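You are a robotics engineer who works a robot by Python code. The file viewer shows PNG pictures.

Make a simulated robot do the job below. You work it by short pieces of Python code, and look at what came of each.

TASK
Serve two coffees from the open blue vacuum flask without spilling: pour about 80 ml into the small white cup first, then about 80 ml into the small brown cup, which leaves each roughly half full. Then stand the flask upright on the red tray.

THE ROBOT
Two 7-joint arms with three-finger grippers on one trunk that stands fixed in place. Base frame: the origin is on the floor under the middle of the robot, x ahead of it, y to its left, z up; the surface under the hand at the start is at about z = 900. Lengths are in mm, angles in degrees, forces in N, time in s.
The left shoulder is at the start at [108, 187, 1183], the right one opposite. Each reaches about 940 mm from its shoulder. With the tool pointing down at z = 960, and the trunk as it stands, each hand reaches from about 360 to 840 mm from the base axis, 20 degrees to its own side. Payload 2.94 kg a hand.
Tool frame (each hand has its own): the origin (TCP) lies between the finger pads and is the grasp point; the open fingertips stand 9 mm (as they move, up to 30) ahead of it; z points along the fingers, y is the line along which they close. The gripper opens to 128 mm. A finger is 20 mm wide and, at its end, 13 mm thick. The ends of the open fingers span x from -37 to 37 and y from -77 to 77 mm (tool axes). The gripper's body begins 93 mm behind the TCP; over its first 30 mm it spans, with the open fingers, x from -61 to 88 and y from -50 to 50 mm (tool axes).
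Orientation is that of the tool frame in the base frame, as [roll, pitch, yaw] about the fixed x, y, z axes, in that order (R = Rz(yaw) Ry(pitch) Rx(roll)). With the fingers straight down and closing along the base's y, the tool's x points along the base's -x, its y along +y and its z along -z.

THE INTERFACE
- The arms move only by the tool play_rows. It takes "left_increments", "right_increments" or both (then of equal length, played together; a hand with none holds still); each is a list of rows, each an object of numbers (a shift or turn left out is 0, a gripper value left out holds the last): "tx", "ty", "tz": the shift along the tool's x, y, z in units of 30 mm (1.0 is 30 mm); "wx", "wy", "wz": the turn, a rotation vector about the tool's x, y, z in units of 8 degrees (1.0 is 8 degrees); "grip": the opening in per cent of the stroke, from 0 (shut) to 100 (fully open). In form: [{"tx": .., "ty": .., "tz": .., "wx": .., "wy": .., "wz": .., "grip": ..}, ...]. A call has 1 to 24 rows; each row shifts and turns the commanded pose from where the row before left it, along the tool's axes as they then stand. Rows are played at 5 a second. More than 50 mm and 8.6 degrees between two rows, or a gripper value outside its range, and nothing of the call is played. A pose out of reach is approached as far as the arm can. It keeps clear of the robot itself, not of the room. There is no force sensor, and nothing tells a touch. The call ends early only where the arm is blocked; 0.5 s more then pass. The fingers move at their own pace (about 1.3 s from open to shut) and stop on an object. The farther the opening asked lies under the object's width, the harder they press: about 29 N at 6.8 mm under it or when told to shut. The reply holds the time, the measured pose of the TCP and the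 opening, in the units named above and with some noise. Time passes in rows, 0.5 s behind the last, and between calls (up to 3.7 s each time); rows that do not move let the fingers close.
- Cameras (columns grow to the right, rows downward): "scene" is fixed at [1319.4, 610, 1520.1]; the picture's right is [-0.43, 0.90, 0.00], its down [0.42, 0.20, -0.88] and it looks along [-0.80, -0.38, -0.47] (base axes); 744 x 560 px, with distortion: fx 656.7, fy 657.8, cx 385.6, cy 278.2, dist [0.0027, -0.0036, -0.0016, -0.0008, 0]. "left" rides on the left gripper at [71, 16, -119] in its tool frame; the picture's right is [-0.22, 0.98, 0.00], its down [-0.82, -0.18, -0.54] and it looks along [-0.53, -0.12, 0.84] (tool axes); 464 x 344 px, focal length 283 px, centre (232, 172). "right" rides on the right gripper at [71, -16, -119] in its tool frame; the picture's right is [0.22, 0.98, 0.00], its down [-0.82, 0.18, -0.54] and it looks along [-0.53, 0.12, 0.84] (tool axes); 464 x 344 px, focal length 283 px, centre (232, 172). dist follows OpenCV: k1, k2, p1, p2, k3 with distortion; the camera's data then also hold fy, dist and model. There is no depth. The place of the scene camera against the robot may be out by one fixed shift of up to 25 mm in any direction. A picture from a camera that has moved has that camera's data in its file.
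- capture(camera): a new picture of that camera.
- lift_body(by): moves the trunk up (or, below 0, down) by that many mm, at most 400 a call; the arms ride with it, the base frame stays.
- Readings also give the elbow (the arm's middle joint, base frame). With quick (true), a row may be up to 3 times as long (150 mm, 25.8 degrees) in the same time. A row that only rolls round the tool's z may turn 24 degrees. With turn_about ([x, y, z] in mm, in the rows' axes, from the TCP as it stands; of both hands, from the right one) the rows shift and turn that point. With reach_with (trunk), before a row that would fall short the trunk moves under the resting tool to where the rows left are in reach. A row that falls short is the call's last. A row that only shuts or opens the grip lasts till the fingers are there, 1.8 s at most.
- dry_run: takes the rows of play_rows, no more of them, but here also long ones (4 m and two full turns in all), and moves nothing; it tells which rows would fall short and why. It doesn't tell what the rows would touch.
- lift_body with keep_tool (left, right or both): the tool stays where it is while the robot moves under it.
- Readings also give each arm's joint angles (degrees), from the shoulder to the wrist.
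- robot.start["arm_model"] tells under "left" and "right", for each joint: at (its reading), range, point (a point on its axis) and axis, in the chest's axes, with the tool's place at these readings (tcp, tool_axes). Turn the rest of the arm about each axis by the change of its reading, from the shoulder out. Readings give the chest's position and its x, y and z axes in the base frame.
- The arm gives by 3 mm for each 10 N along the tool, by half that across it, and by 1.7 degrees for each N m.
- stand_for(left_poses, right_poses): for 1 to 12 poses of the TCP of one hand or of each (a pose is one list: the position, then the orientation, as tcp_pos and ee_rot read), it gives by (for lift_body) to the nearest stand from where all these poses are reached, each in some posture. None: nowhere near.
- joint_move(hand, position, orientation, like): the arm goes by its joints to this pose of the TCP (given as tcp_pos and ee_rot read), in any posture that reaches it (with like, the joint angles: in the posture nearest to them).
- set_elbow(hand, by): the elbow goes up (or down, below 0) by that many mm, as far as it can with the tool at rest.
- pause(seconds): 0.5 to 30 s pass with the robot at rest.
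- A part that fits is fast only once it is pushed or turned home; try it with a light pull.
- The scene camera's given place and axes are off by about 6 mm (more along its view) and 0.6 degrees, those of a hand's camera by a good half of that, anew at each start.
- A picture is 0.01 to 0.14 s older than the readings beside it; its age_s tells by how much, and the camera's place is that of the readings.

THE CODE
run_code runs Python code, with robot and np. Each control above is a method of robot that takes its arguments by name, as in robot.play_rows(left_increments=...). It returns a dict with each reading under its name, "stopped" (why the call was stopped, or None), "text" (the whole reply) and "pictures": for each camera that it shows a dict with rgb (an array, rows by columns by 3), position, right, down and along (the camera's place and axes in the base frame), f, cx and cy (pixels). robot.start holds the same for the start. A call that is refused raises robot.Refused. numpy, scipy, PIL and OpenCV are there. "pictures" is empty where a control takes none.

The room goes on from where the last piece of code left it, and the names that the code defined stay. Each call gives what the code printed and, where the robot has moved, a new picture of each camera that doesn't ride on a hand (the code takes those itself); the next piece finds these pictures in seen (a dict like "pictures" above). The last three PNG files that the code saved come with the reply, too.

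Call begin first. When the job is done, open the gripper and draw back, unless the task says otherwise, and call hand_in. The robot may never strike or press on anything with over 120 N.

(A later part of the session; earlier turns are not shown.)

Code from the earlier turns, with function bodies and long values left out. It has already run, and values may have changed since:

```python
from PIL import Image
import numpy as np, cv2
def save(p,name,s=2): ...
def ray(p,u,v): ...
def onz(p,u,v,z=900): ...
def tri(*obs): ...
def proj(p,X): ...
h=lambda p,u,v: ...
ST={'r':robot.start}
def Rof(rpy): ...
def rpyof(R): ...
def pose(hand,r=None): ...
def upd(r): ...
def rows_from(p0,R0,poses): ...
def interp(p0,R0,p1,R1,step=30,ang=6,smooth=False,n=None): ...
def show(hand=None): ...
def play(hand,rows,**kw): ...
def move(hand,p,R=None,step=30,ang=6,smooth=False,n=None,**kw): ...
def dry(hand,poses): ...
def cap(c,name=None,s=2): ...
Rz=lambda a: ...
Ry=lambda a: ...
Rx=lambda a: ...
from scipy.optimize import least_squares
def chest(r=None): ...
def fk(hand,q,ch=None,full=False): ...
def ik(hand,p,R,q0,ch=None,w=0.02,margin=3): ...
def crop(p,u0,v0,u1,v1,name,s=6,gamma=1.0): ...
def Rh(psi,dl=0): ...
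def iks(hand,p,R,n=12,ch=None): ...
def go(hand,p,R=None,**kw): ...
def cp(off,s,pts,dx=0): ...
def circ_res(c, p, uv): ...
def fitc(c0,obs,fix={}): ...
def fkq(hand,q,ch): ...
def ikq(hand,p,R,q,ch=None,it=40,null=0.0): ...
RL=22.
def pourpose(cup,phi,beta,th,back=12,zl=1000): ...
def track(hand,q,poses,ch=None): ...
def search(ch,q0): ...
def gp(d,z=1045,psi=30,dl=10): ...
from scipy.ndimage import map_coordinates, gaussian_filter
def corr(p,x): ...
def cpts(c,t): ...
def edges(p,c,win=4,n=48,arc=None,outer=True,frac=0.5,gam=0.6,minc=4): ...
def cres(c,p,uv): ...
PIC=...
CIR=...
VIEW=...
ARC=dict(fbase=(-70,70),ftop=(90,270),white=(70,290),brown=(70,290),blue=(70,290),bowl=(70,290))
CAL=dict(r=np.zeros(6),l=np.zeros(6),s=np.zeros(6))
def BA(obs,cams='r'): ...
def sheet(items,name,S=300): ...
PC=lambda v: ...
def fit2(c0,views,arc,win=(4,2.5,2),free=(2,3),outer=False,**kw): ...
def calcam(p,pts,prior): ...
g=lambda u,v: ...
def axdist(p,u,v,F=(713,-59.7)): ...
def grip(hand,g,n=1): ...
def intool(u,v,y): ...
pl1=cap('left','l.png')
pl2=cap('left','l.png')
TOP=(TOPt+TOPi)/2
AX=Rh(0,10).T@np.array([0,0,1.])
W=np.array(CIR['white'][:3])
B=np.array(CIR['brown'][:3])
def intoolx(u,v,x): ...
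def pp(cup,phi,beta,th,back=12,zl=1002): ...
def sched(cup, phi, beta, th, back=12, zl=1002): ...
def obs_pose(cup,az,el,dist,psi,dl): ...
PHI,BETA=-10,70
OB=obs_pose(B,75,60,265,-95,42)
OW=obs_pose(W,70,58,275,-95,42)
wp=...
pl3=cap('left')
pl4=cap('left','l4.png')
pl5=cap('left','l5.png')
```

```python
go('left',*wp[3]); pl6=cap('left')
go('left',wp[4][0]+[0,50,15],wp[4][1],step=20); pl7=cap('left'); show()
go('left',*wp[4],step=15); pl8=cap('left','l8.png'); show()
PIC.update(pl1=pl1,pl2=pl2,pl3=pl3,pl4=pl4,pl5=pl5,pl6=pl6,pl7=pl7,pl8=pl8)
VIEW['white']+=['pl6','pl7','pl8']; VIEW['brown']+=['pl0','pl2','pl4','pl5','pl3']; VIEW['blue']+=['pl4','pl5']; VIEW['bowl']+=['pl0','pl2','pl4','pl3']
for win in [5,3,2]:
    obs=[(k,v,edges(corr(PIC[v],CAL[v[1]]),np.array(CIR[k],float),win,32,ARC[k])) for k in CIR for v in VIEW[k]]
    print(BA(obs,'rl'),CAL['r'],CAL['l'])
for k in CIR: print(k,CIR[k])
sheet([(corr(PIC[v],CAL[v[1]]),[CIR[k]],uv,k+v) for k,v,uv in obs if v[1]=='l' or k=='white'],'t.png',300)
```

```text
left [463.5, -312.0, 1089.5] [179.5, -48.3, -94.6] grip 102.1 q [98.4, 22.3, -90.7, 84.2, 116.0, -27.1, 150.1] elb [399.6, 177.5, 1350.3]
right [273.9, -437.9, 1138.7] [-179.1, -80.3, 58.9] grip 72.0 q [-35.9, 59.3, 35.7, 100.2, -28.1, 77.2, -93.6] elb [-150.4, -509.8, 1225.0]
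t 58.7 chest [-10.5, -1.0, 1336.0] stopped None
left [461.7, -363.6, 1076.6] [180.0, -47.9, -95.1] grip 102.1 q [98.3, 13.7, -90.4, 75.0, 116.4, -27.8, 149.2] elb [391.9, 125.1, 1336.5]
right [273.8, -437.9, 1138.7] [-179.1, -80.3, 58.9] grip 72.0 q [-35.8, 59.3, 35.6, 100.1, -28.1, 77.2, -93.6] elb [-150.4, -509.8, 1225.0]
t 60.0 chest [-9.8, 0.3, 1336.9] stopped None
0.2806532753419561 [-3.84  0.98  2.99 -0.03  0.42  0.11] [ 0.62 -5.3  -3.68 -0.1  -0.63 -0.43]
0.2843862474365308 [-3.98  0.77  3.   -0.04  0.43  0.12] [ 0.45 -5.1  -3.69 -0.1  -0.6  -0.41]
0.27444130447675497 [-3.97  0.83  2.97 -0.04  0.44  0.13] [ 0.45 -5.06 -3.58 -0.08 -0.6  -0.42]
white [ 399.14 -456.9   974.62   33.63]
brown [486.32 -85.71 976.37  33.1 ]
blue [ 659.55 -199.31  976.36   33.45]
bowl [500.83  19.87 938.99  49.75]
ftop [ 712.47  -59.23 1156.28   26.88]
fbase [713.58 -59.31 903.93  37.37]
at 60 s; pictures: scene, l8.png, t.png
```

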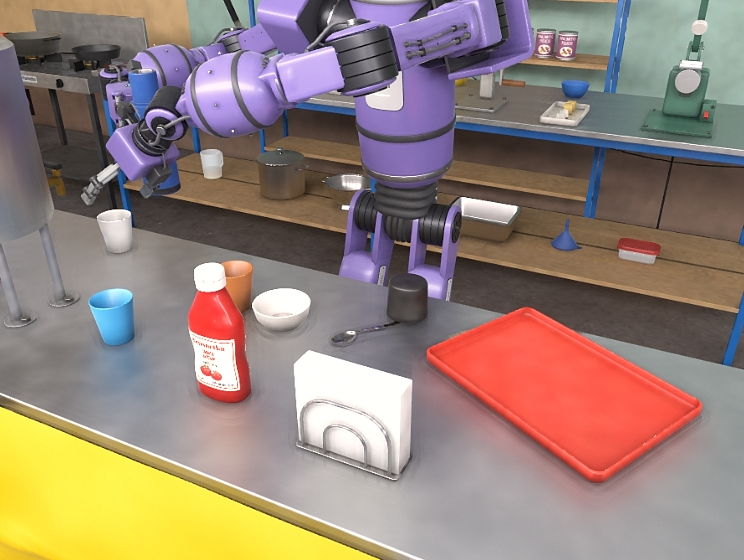

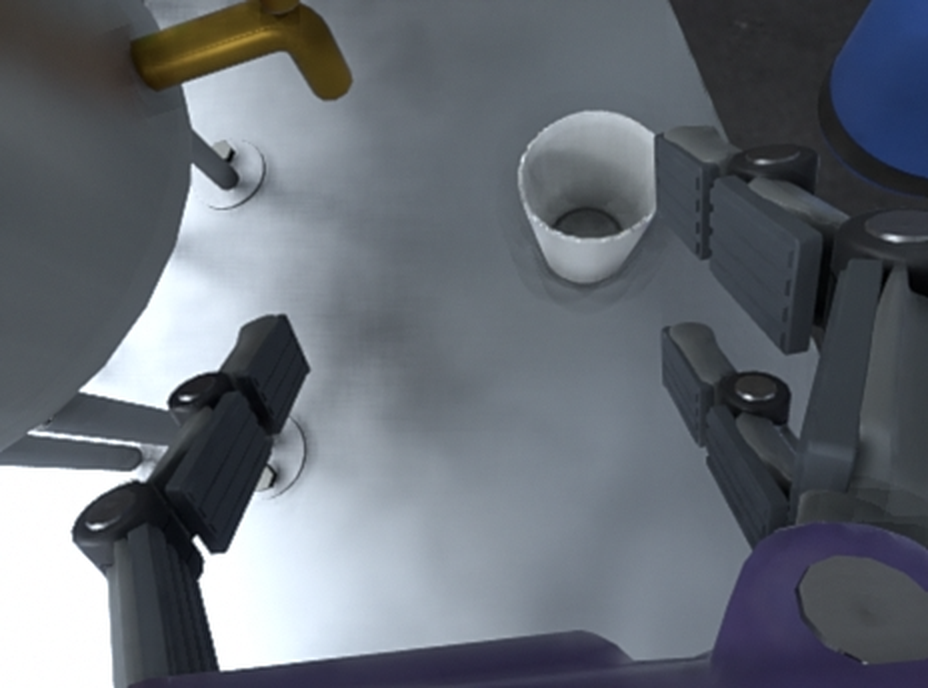

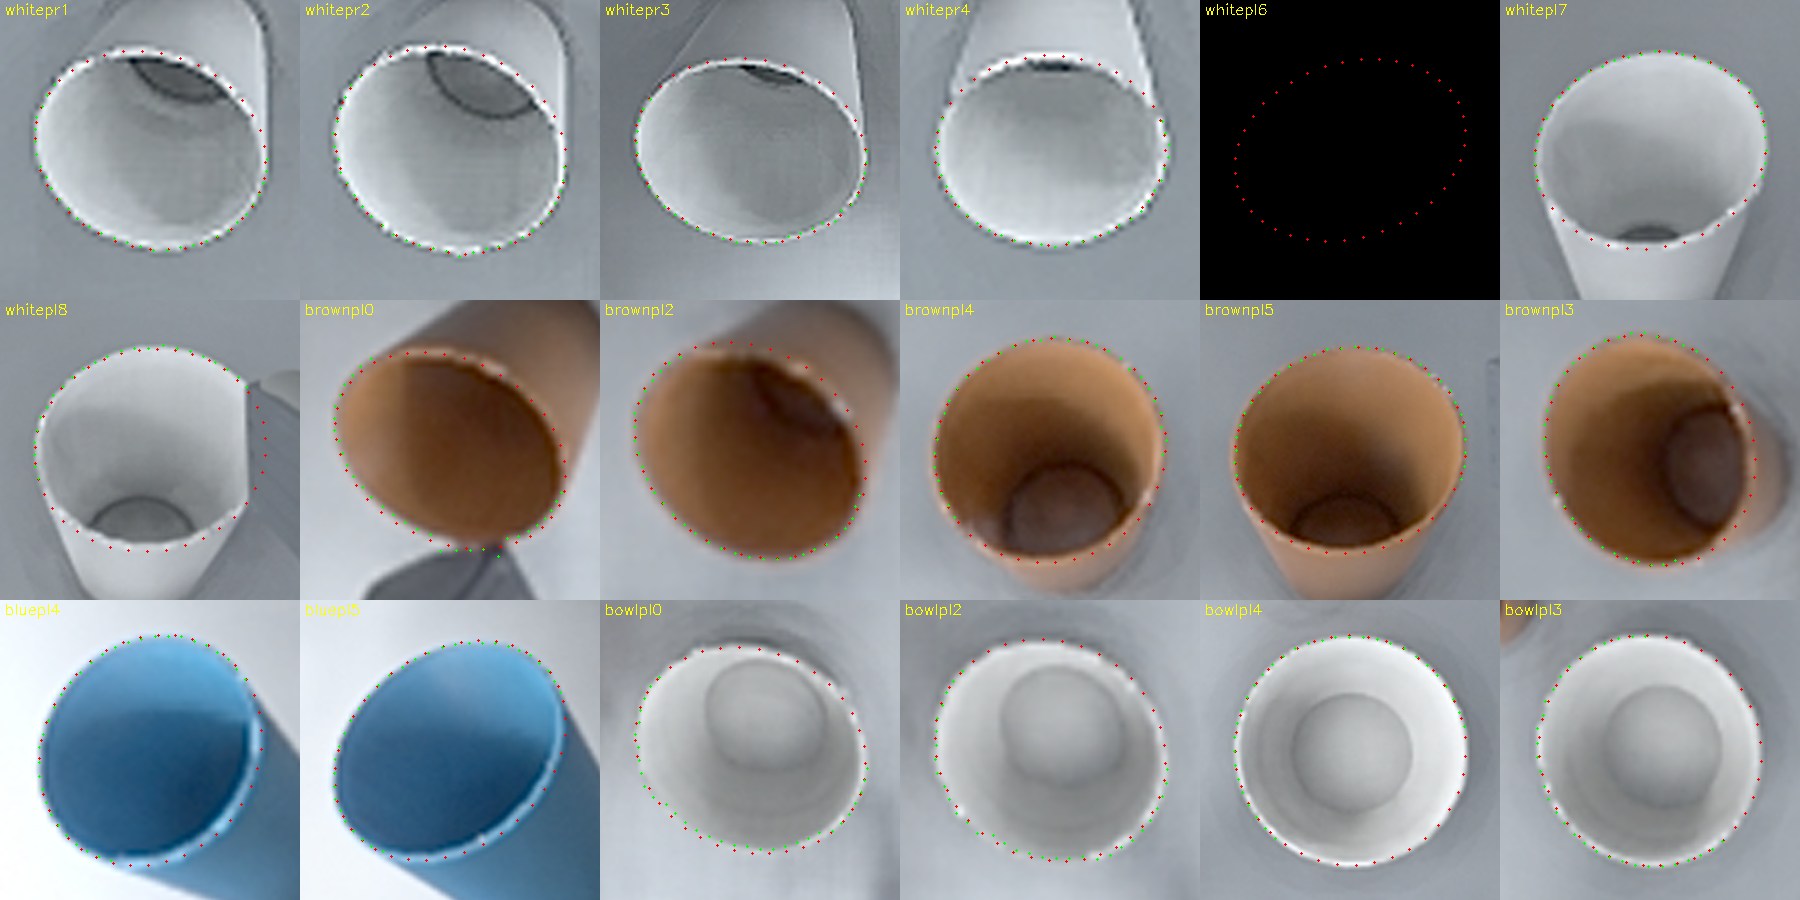

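```python
W=np.array(CIR['white'][:3]); B=np.array(CIR['brown'][:3])
OW=obs_pose(W,72,58,270,-108,42); print(OW[0],dry('left',[OW]))
go('left',*OW,step=15,ang=3); PIC['pl9']=cap('left','l9.png'); show('left')
items=[]
for k,vs in [('brown',[('pr10',(0,350)),('pr11',(0,350)),('pr12',(110,250)),('pr5',(90,270)),('pr0',(130,230)),('pl4',(90,270)),('pl5',(130,230)),('pl3',(100,260))]),('white',[('pr1',(140,220)),('pr2',(110,250)),('pr3',(160,200)),('pl8',(130,230)),('pl7',(160,200)),('pl9',(130,230))])]:
    c,e,ob=fit2([*CIR[k][:2],906,22],[(PC(v),a) for v,a in vs],None,outer=True,frac=0.6,minc=3); print(k,c,e)
    items+=[(p,[CIR[k],c],uv,k) for p,uv in ob]
sheet(items,'t.png',300)
```

```text
[ 445.92 -364.7  1071.2 ] every row is in reach
left [444.5, -364.0, 1072.0] [-180.0, -47.7, -108.6] grip 102.1 q [92.4, 10.2, -81.6, 67.0, 121.4, -42.9, 128.3] elb [387.3, 113.6, 1297.2]
t 61.5 chest [-9.7, -0.2, 1336.9] stopped None
brown [486.32 -85.71 905.75  21.94] 0.6289743079950902
white [ 399.14 -456.9   900.62   22.72] 0.23029469236284034
at 61 s; pictures: scene, l9.png, t.png
```

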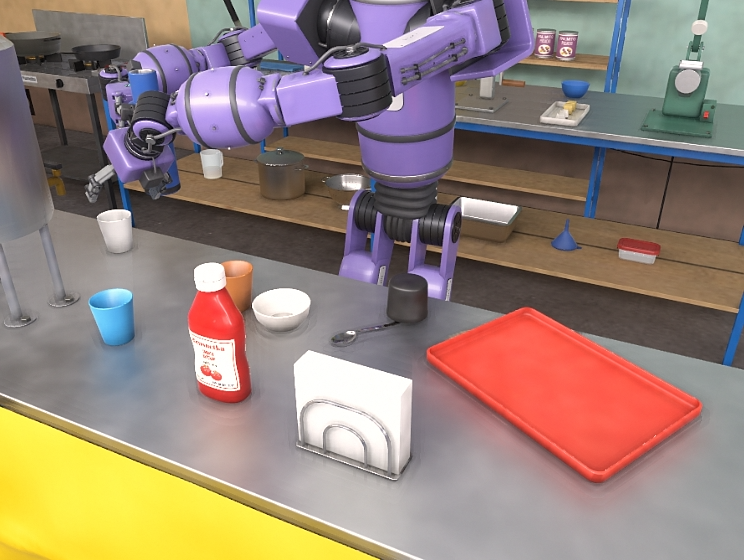

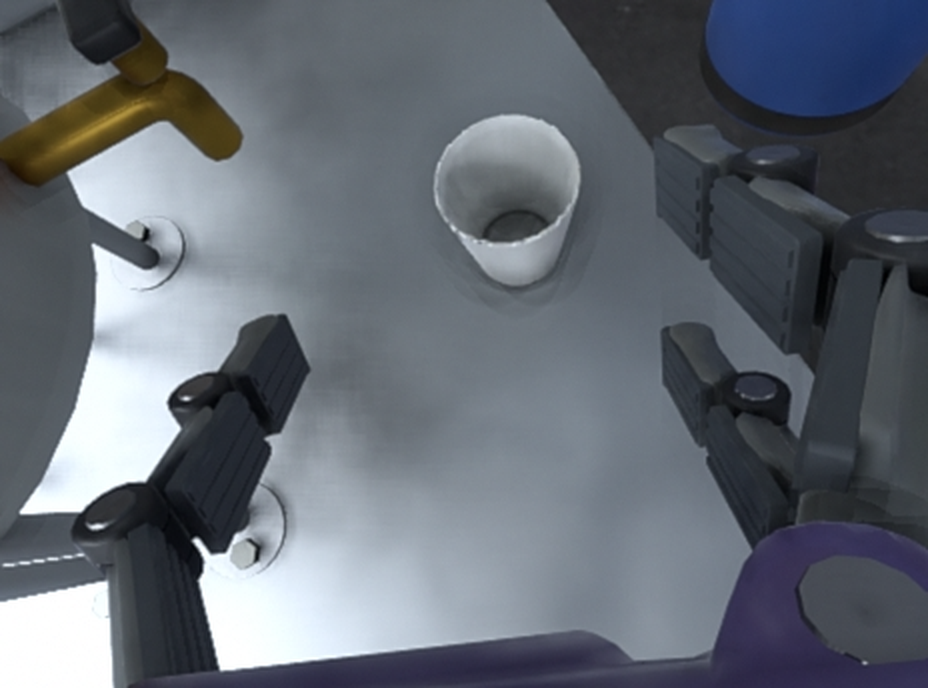

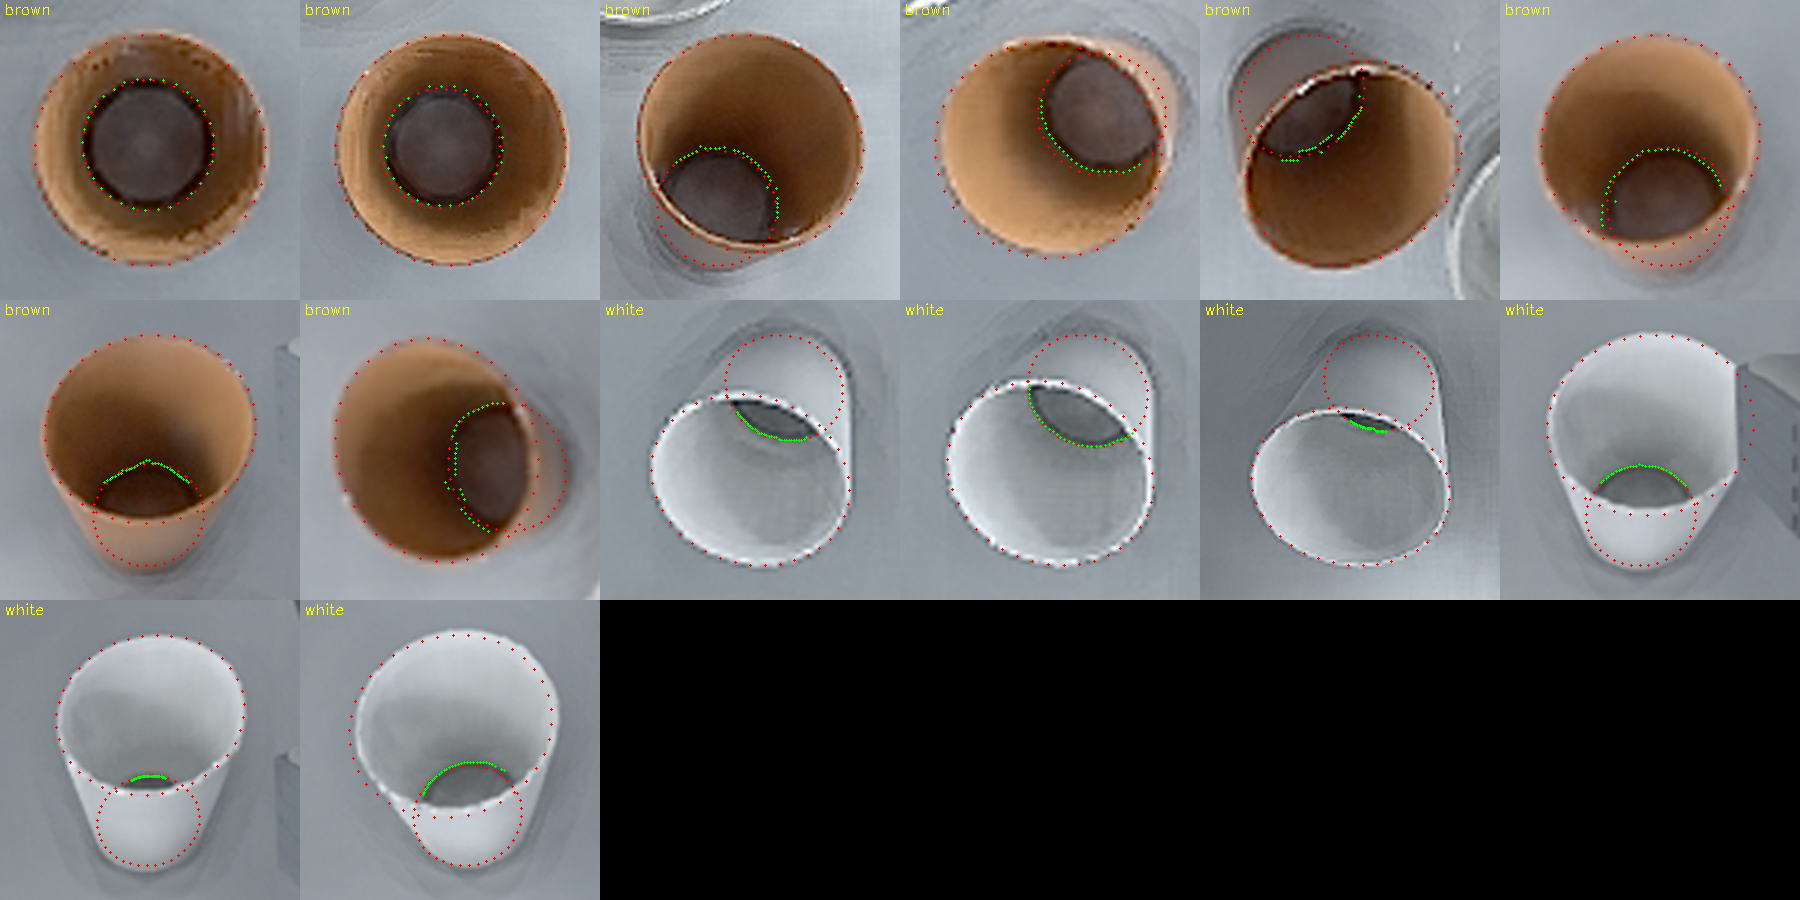

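```python
def retained(th,rin=31,zb=10,head=0):
    z=np.arange(zb+.25,257,.5); r=np.interp(z,[0,190,200,257],[rin,rin,22.2,22.2])
    y=-22.2+(257-z)/np.tan(np.radians(th))+head/np.sin(np.radians(th)); u=np.clip(y/r,-1,1)
    return (r*r*(np.pi/2+np.arcsin(u)+u*np.sqrt(1-u*u))).sum()*.5/1000
print('V0',np.pi*31**2*112/1000,[(t,round(retained(t))) for t in range(70,91)])
def flask_state():
    P,R=pose('right'); a=R@AX; top=P+R@TOP; dn=np.array([0,0,-1.])+a*a[2]; dn/=np.linalg.norm(dn)
    return np.degrees(np.arccos(a[2])),top+RL*dn,top,a
def overlay(p,cup,name=None,s=5,half=75):
    q=corr(p,CAL['l'] if p['f']<300 else CAL['s']); th,lip,top,a=flask_state()
    e1=(lip-top)/RL; e2=np.cross(a,e1); t=np.linspace(0,2*np.pi,24,endpoint=False)[:,None]
    pts=np.vstack([top+26.5*(np.cos(t)*e1+np.sin(t)*e2),cpts([*cup,33.2],t[:,0]),lip])
    m=proj(q,cup+[0,0,20])[0]; S_=2*half*s; A=np.array([[s,0,S_/2-s*m[0]],[0,s,S_/2-s*m[1]]])
    im=cv2.warpAffine((255*(p['rgb']/255.)**0.7).astype(np.uint8),A,(S_,S_),flags=cv2.INTER_CUBIC)
    for u in proj(q,pts): cv2.circle(im,tuple(np.round(A@np.r_[u,1]).astype(int).tolist()),2,(255,0,0),-1)
    if name: Image.fromarray(im).save(name)
    return im
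def tiltpath(cup,phi,beta,ths,**kw):
    p0,R0=pose('right'); return play('right',rows_from(p0,R0,[sched(cup,phi,beta,t,**kw) for t in ths]))
s=np.linspace(0,1,25)[1:]; tiltpath(W,PHI,BETA,60*s*s*(3-2*s)); show('right'); print(flask_state())
upd(robot.pause(seconds=0.5))
p=cap('left','l.png'); ps=cap('scene')
Image.fromarray(np.hstack([overlay(p,W,s=4,half=100),overlay(ps,W,s=4,half=100)])).save('t.png')
```

```text
V0 338.13590049117664 [(70, 526), (71, 516), (72, 505), (73, 493), (74, 479), (75, 463), (76, 445), (77, 423), (78, 399), (79, 371), (80, 341), (81, 311), (82, 279), (83, 247), (84, 216), (85, 185), (86, 154), (87, 125), (88, 97), (89, 71), (90, 48)]
right [273.2, -441.6, 1028.8] [-115.3, -26.2, 0.8] grip 72.0 q [-24.4, 80.5, 3.1, 85.4, -25.1, 81.6, -56.8] elb [-42.9, -554.4, 1286.3]
t 66.7 chest [-9.8, -0.2, 1336.8] stopped None
(np.float64(59.90840268187447), array([ 383.6 , -454.93, 1064.36]), array([ 372.72, -453.08, 1083.39]), array([ 0.85, -0.15,  0.5 ]))
at 67 s; pictures: scene, l.png, t.png
```

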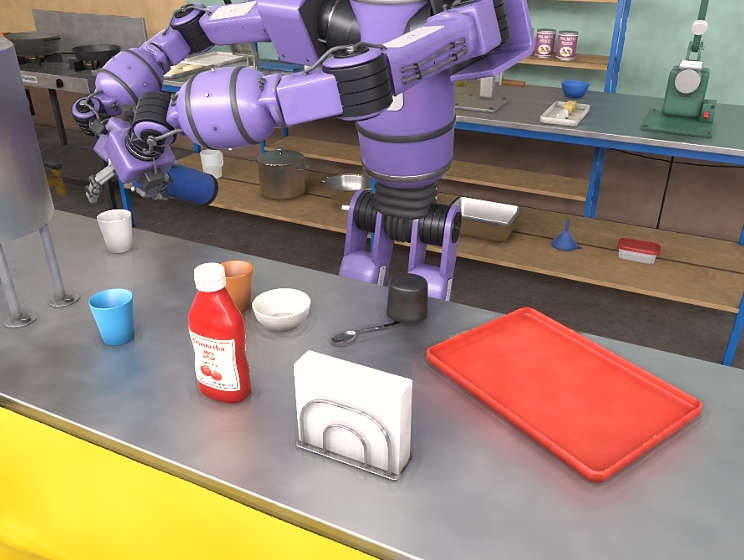

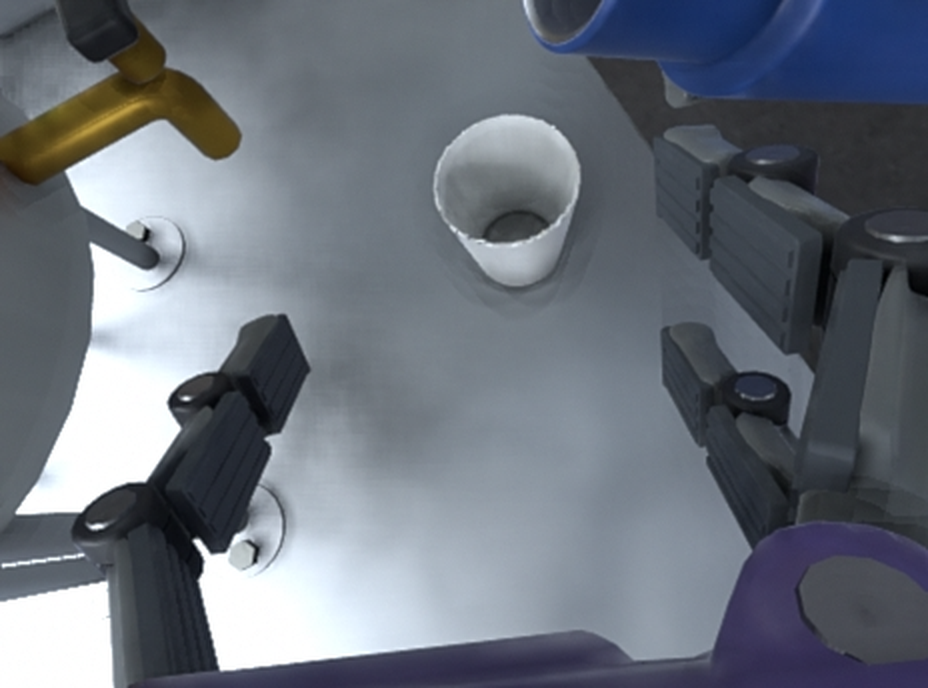

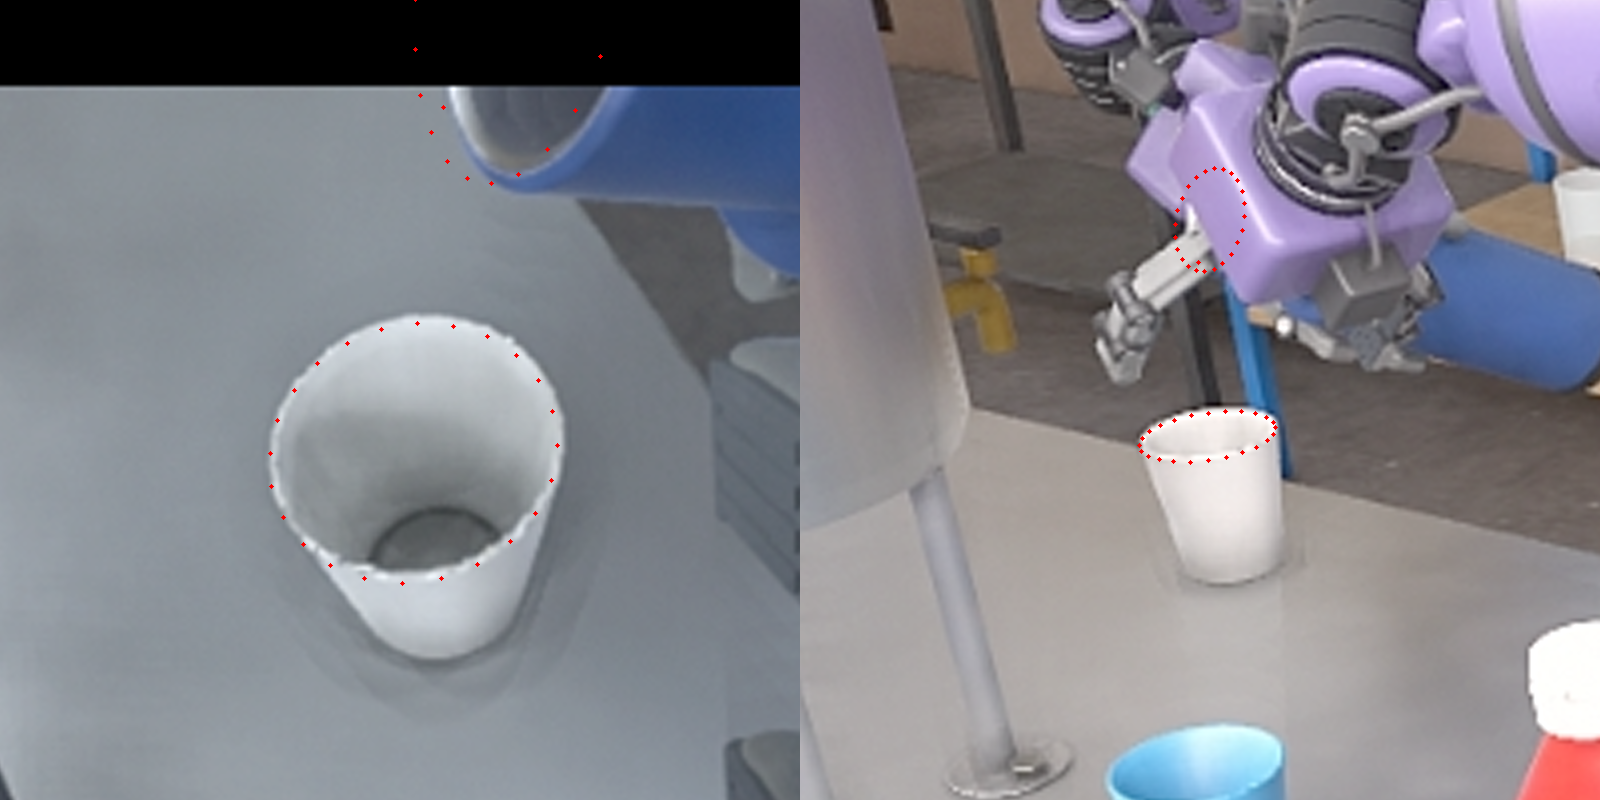

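```python
tiltpath(W,PHI,BETA,np.linspace(60,72,13)[1:],back=10); upd(robot.pause(seconds=0.5)); show('right'); print(flask_state())
p=cap('left','l.png'); ps=cap('scene'); prx=cap('right','r.png')
Image.fromarray(np.hstack([overlay(p,W,s=4,half=100),overlay(ps,W,s=4,half=100)])).save('t.png')
```

```text
right [273.1, -439.3, 999.5] [-112.6, -14.5, -0.4] grip 72.0 q [-14.3, 79.2, -7.7, 79.7, -27.2, 85.8, -47.6] elb [-19.7, -557.4, 1263.8]
t 70.4 chest [-9.7, -0.1, 1336.8] stopped None
(np.float64(71.86947558850049), array([ 388.26, -454.36, 1011.31]), array([ 381.52, -453.16, 1032.22]), array([ 0.94, -0.17,  0.31]))
at 70 s; pictures: scene, l.png, r.png, t.png
```

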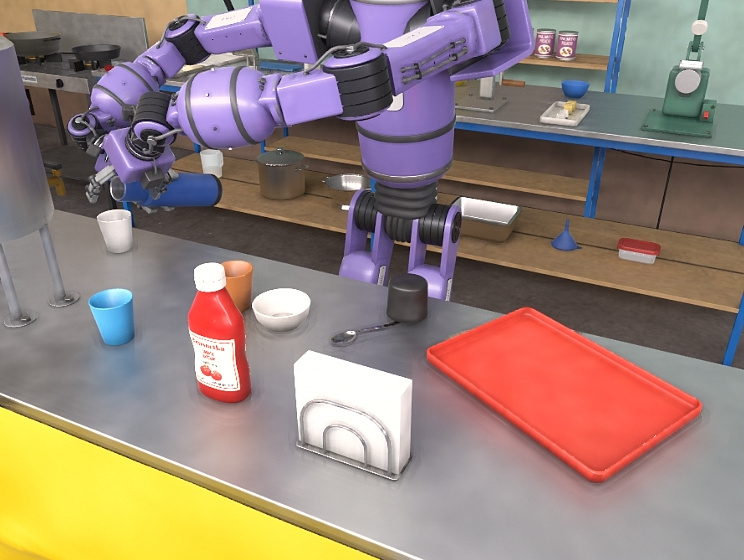

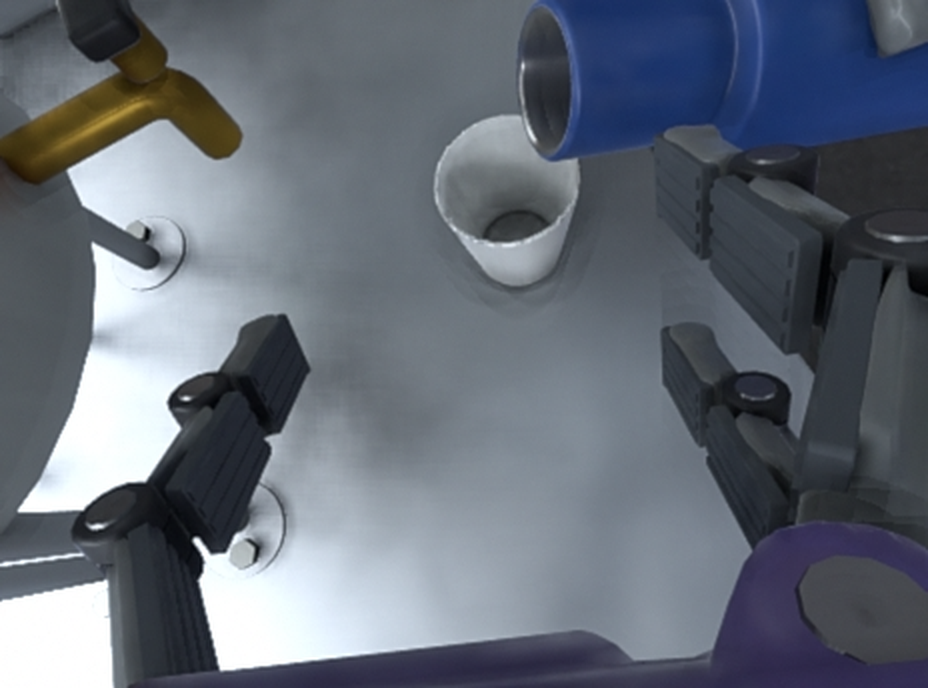

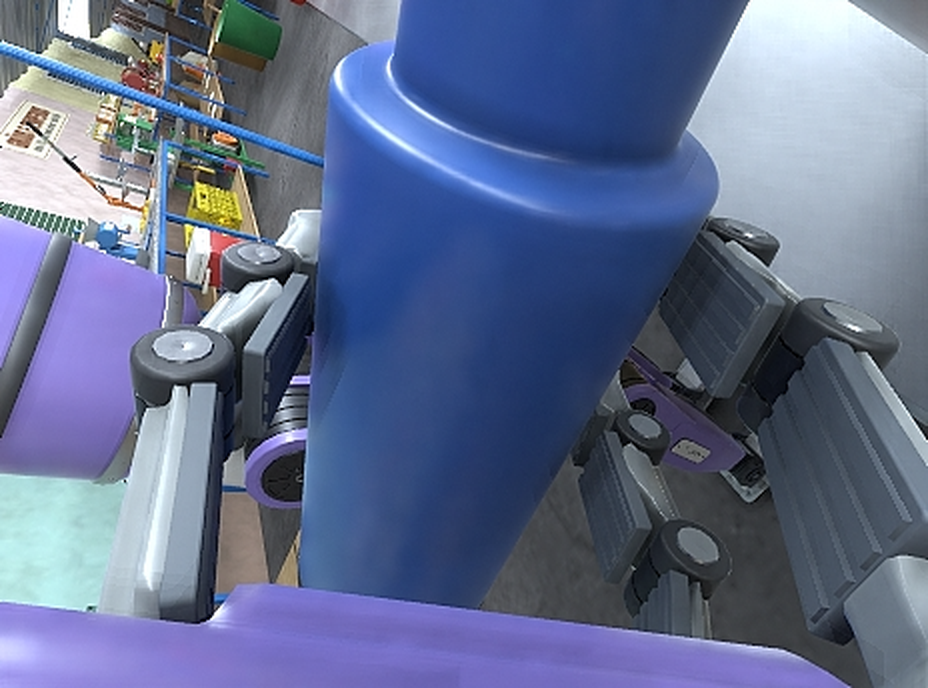

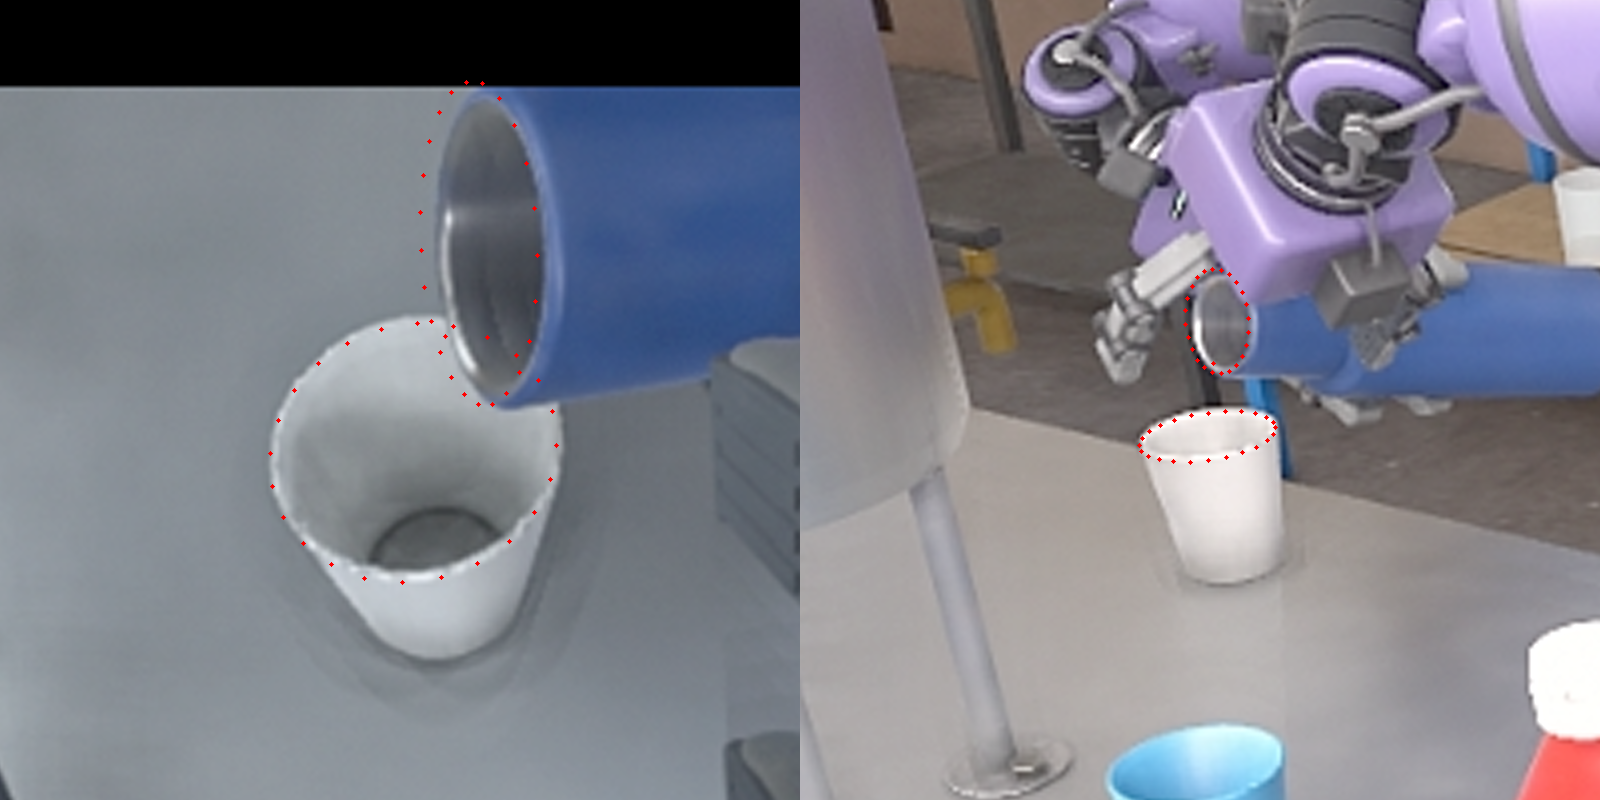

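```python
RT,RB,DEP=31.4,21.8,71.5
def vol(d):
    hh=max(DEP-d,0); r=RB+(RT-RB)*hh/DEP; return np.pi*hh/3*(RB*RB+RB*r+r*r)/1000
def align(p,cup,arcs=((60,175),)):
    q=corr(p,CAL['l']); c=np.r_[cup,33.3]
    for w in (4,2):
        uv=np.vstack([edges(q,c,w,20,a) for a in arcs])
        f=lambda x:cres(c,corr(q,np.r_[0,0,0,x,0]),uv)
        jac=lambda x:np.stack([(f(x+np.eye(2)[i]*.02)-f(x))/.02 for i in range(2)],1)
        s=least_squares(f,[0,0.],jac=jac,loss='cauchy',f_scale=.5); q=corr(q,np.r_[0,0,0,s.x,0])
    return q
def unwrap(q,cup,azs):
    az0=np.arctan2(q['position'][1]-cup[1],q['position'][0]-cup[0]); d=np.arange(0,76,.25); out=[]
    for a in az0+np.radians(azs):
        r=RT+(RB-RT)*d/DEP; uv=proj(q,np.stack([cup[0]+r*np.cos(a),cup[1]+r*np.sin(a),cup[2]-d],1))
        out.append(np.stack([map_coordinates(q['rgb'][...,k].astype(float),[uv[:,1],uv[:,0]],order=1) for k in range(3)],1))
    return d,np.array(out)
def level(p,cup,azs=np.arange(125,181,5),ch=0):
    q=align(p,cup); d,U=unwrap(q,cup,azs); L=np.log(U[...,ch]+8); g=L[:,:-12]-L[:,12:]; dd=d[6:-6]
    g[:,dd<8]=0; ds=dd[g.argmax(1)]
    return float(np.median(ds)),ds,q
def view(p,cup,lab='',dl=None,s=5,half=55):
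    q=align(p,cup); m=proj(q,cup+[0,0,12])[0]; S_=2*half*s; A=np.array([[s,0,S_/2-s*m[0]],[0,s,S_/2-s*m[1]]])
    im=cv2.warpAffine((255*(p['rgb']/255.)**0.7).astype(np.uint8),A,(S_,S_),flags=cv2.INTER_CUBIC)
    t=np.linspace(0,2*np.pi,24,endpoint=False)
    for dd,col in [(29.3,(0,255,0))]+([(dl,(255,0,0))] if dl else []):
        for u in proj(q,cpts([cup[0],cup[1],cup[2]-dd,RT+(RB-RT)*dd/DEP],t)): cv2.circle(im,tuple(np.round(A@np.r_[u,1]).astype(int).tolist()),1,col,-1)
    cv2.putText(im,lab,(4,18),0,0.6,(255,255,0),1); return im
print([(d,round(vol(d))) for d in range(20,72,4)])
print(level(p,W)[:2])
log=[]
def snap(cup,lab=''):
    p=cap('left'); d,ds,q=level(p,cup); th,lip,_,_=flask_state()
    print('t %.1f th %.2f lip'%(ST['r']['time'],th),lip-cup,'depth %.1f vol %.0f'%(d,vol(d)),ds.round()); log.append((ST['r']['time'],th,d,p))
    return view(p,cup,'%.1f deg %.0f ml'%(th,vol(d)),d)
ims=[]
for ths in [np.linspace(72,75.5,6)[1:],[76,76.5,77]]:
    tiltpath(W,PHI,BETA,ths,back=8,zl=998); upd(robot.pause(seconds=0.7)); ims.append(snap(W))
ims.append(cv2.resize(overlay(cap('scene'),W,s=6,half=50),(550,550)))
Image.fromarray(np.hstack(ims)).save('t.png')
```

```text
[(20, 104), (24, 94), (28, 84), (32, 74), (36, 65), (40, 57), (44, 48), (48, 40), (52, 33), (56, 25), (60, 18), (64, 12), (68, 5)]
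(72.75, array([18.  , 74.25, 74.  , 74.25, 14.25, 11.  , 72.  , 73.25, 73.5 ,
       72.5 , 73.  , 72.5 ]))
t 72.7 th 75.80 lip [-9.03  0.86 22.8 ] depth 74.2 vol 0 [74. 34. 74. 74. 74. 74. 74.  9. 74. 74. 74. 74.]
t 74.6 th 77.03 lip [-6.97  0.52 23.21] depth 67.0 vol 7 [68. 68. 67. 68. 67. 67. 68. 67. 66. 67. 67. 67.]
at 75 s; pictures: scene, t.png
```

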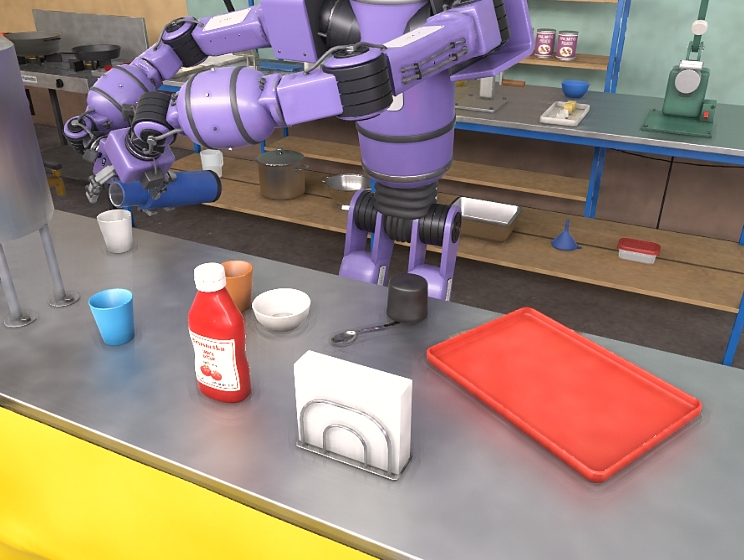

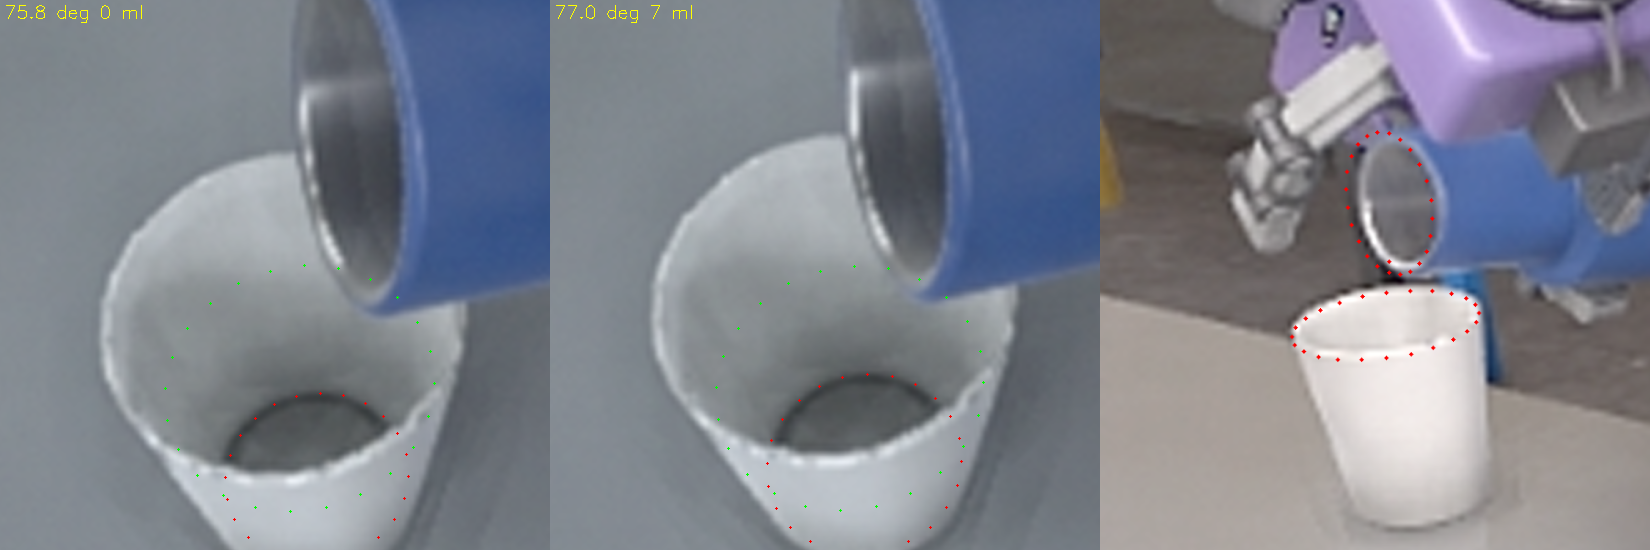

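```python
REF={}
def setref(p,cup):
    q=corr(p,CAL['l']); c=np.r_[cup,33.3]
    for w in (4,2):
        uv=edges(q,c,w,48,(60,300))
        f=lambda x:cres(c,corr(q,np.r_[0,0,x[2],x[:2],0]),uv)
        jac=lambda x:np.stack([(f(x+np.eye(3)[i]*.02)-f(x))/.02 for i in range(3)],1)
        s=least_squares(f,[0,0.,0],jac=jac,loss='cauchy',f_scale=.5); q=corr(q,np.r_[0,0,s.x[2],s.x[:2],0]); print(s.x,np.median(abs(s.fun)))
    REF['q']=q
    az=np.arctan2(q['position'][1]-cup[1],q['position'][0]-cup[0])
    m=np.zeros(q['rgb'].shape[:2],np.uint8)
    cv2.polylines(m,[proj(q,cpts(c,az+np.radians(np.linspace(200,310,40)))).round().astype(np.int32)],False,255,7); REF['m']=m>0
def align(p,cup):
    q=dict(REF['q']); v,u=np.nonzero(REF['m']); a=gaussian_filter(q['rgb'][...,0].astype(float),.7)[v,u]; b=gaussian_filter(p['rgb'][...,0].astype(float),.7)
    def f(x):
        y=map_coordinates(b,[v+x[1],u+x[0]],order=3); return (y-y.mean())/y.std()-(a-a.mean())/a.std()
    jac=lambda x:np.stack([(f(x+np.eye(2)[i]*.05)-f(x))/.05 for i in range(2)],1)
    s=least_squares(f,[0,0.],jac=jac); q['rgb']=p['rgb']; q['cx']+=s.x[0]; q['cy']+=s.x[1]; q['shift']=s.x; return q
def level(p,cup,azs=np.arange(185,236,5),ch=0):
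    q=align(p,cup); d,U=unwrap(q,cup,azs); L=U[...,ch]; g=L[:,:-12]-L[:,12:]; dd=d[6:-6]
    g=g/(L[:,:-12]+20); g[:,dd<8]=0; ds=dd[g.argmax(1)]
    return float(np.median(ds)),ds,q
setref(PIC['pl9'],W)
for p in [PIC['pl9']]+[l[3] for l in log]:
    d,ds,q=level(p,W); print(d,ds,q['shift'])
ims=[]
for ths in [[77.4,77.8],[78.2,78.5]]:
    tiltpath(W,PHI,BETA,ths,back=8,zl=998); upd(robot.pause(seconds=0.7)); ims.append(snap(W))
ims.append(cv2.resize(overlay(cap('scene'),W,s=6,half=50),(550,550)))
Image.fromarray(np.hstack(ims)).save('t.png')
```

```text
[-0.06 -0.38  3.65] 0.11340407233003938
[ 0.01 -0.   -0.01] 0.13407818143632744
71.25 [71.25 71.25 71.   71.25 71.5  71.   71.5  71.   70.75 70.   71.25] [0. 0.]
71.25 [71.25 71.75 70.75 71.25 71.25 71.5  71.25 71.   71.   70.25 70.75] [0.14 0.13]
71.25 [71.25 71.25 70.75 71.25 71.5  71.5  71.5  71.   71.   71.   71.25] [0.2  0.05]
t 76.0 th 77.70 lip [-7.33  2.87 24.21] depth 71.2 vol 0 [71. 71. 71. 71. 71. 72. 71. 71. 71. 72. 71.]
t 77.5 th 78.51 lip [-8.1  -0.64 24.93] depth 71.0 vol 1 [71. 71. 71. 71. 71. 72. 71. 71. 71. 70. 70.]
at 78 s; pictures: scene, t.png
```

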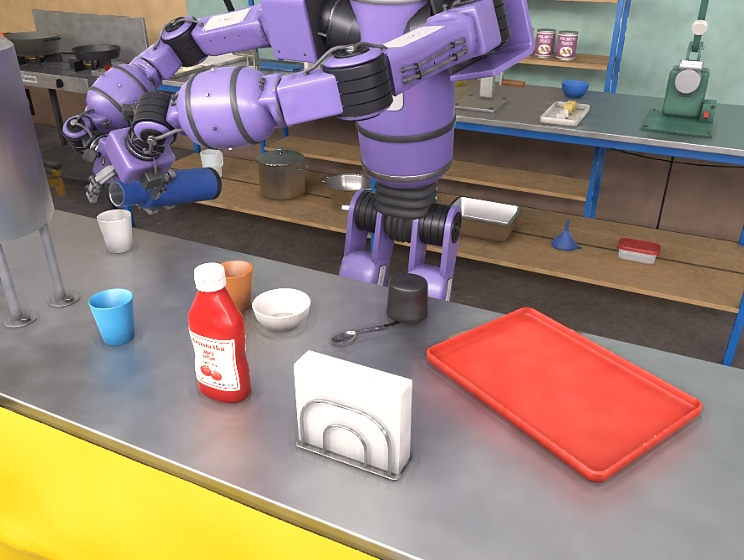

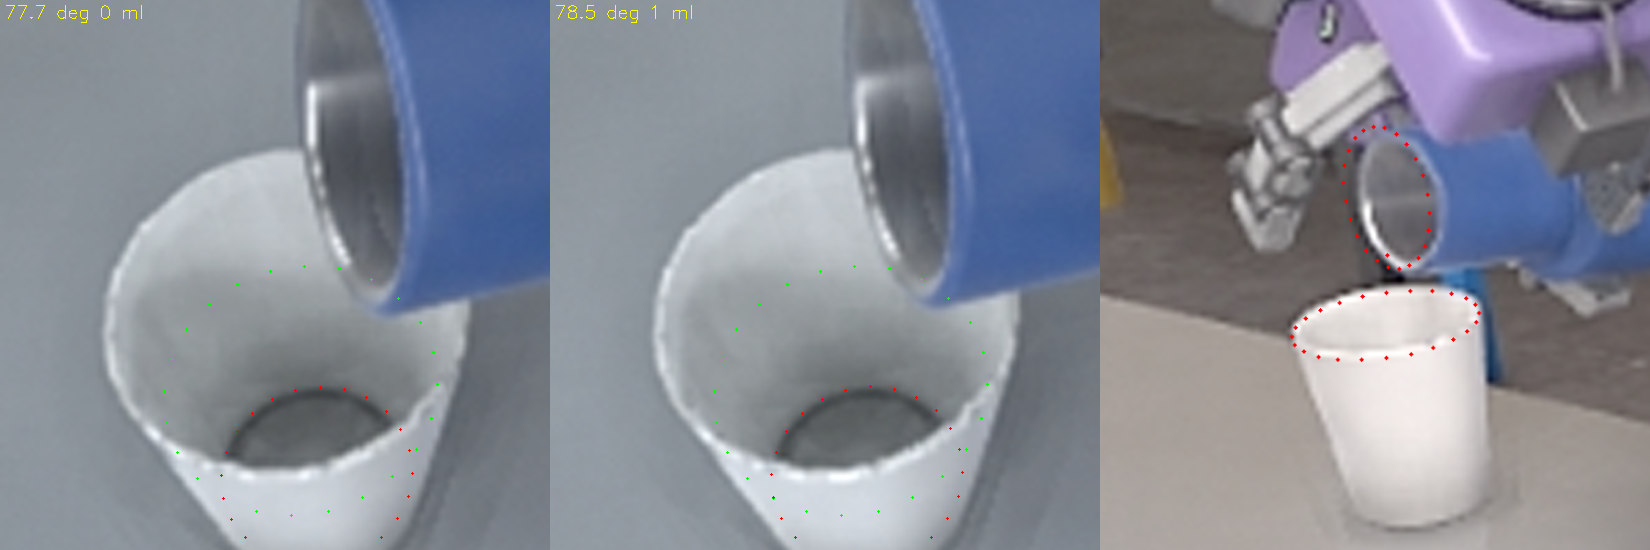

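```python
def setref(p,cup):
    q=corr(p,CAL['l']); c=np.r_[cup,33.3]
    for w in (4,2):
        uv=edges(q,c,w,48,(60,300))
        f=lambda x:cres(c,corr(q,np.r_[0,0,x[2],x[:2],0]),uv)
        jac=lambda x:np.stack([(f(x+np.eye(3)[i]*.02)-f(x))/.02 for i in range(3)],1)
        s=least_squares(f,[0,0.,0],jac=jac,loss='cauchy',f_scale=.5); q=corr(q,np.r_[0,0,s.x[2],s.x[:2],0]); print(s.x,np.median(abs(s.fun)))
    REF['q']=q
    az=np.arctan2(q['position'][1]-cup[1],q['position'][0]-cup[0])
    m=np.zeros(q['rgb'].shape[:2],np.uint8)
    cv2.polylines(m,[proj(q,cpts(c,az+np.radians(np.linspace(200,310,40)))).round().astype(np.int32)],False,255,7); REF['m']=m>0
# (third fitted value is the camera's shift along its view in mm, not a roll)
def tip(deg,n=1,beta=None,lift=0):
    beta=BETA if beta is None else beta
    Rb=Rh(beta,10); ax=Rb.T@np.array([0,1.,0]); Lt=TOP+Rb.T@np.array([RL,0,0])
    w=ax*deg/n/8; t=pose('right')[1].T@np.array([0,0,lift/n/30])
    return upd(robot.play_rows(right_increments=[dict(wx=float(w[0]),wy=float(w[1]),wz=float(w[2]),tx=float(t[0]),ty=float(t[1]),tz=float(t[2])) for _ in range(n)],turn_about=[float(x) for x in Lt]))
ims=[]
for i in range(3):
    tip(0.6,2); upd(robot.pause(seconds=0.6)); ims.append(snap(W))
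    if vol(log[-1][2])>4: break
ims.append(cv2.resize(overlay(cap('scene'),W,s=6,half=50),(550,550)))
Image.fromarray(np.hstack(ims)).save('t.png')
```

```text
t 78.8 th 79.07 lip [-8.01  0.81 23.16] depth 71.2 vol 0 [71. 72. 71. 71. 71. 72. 72. 71. 71. 71. 71.]
t 80.3 th 79.49 lip [-6.74 -0.47 23.41] depth 71.0 vol 1 [71. 71. 71. 71. 71. 71. 71. 71. 71. 71. 71.]
t 81.7 th 80.37 lip [-9.1   0.39 23.61] depth 71.2 vol 0 [71. 71. 71. 71. 71. 72. 71. 71. 71. 71. 71.]
at 82 s; pictures: scene
```

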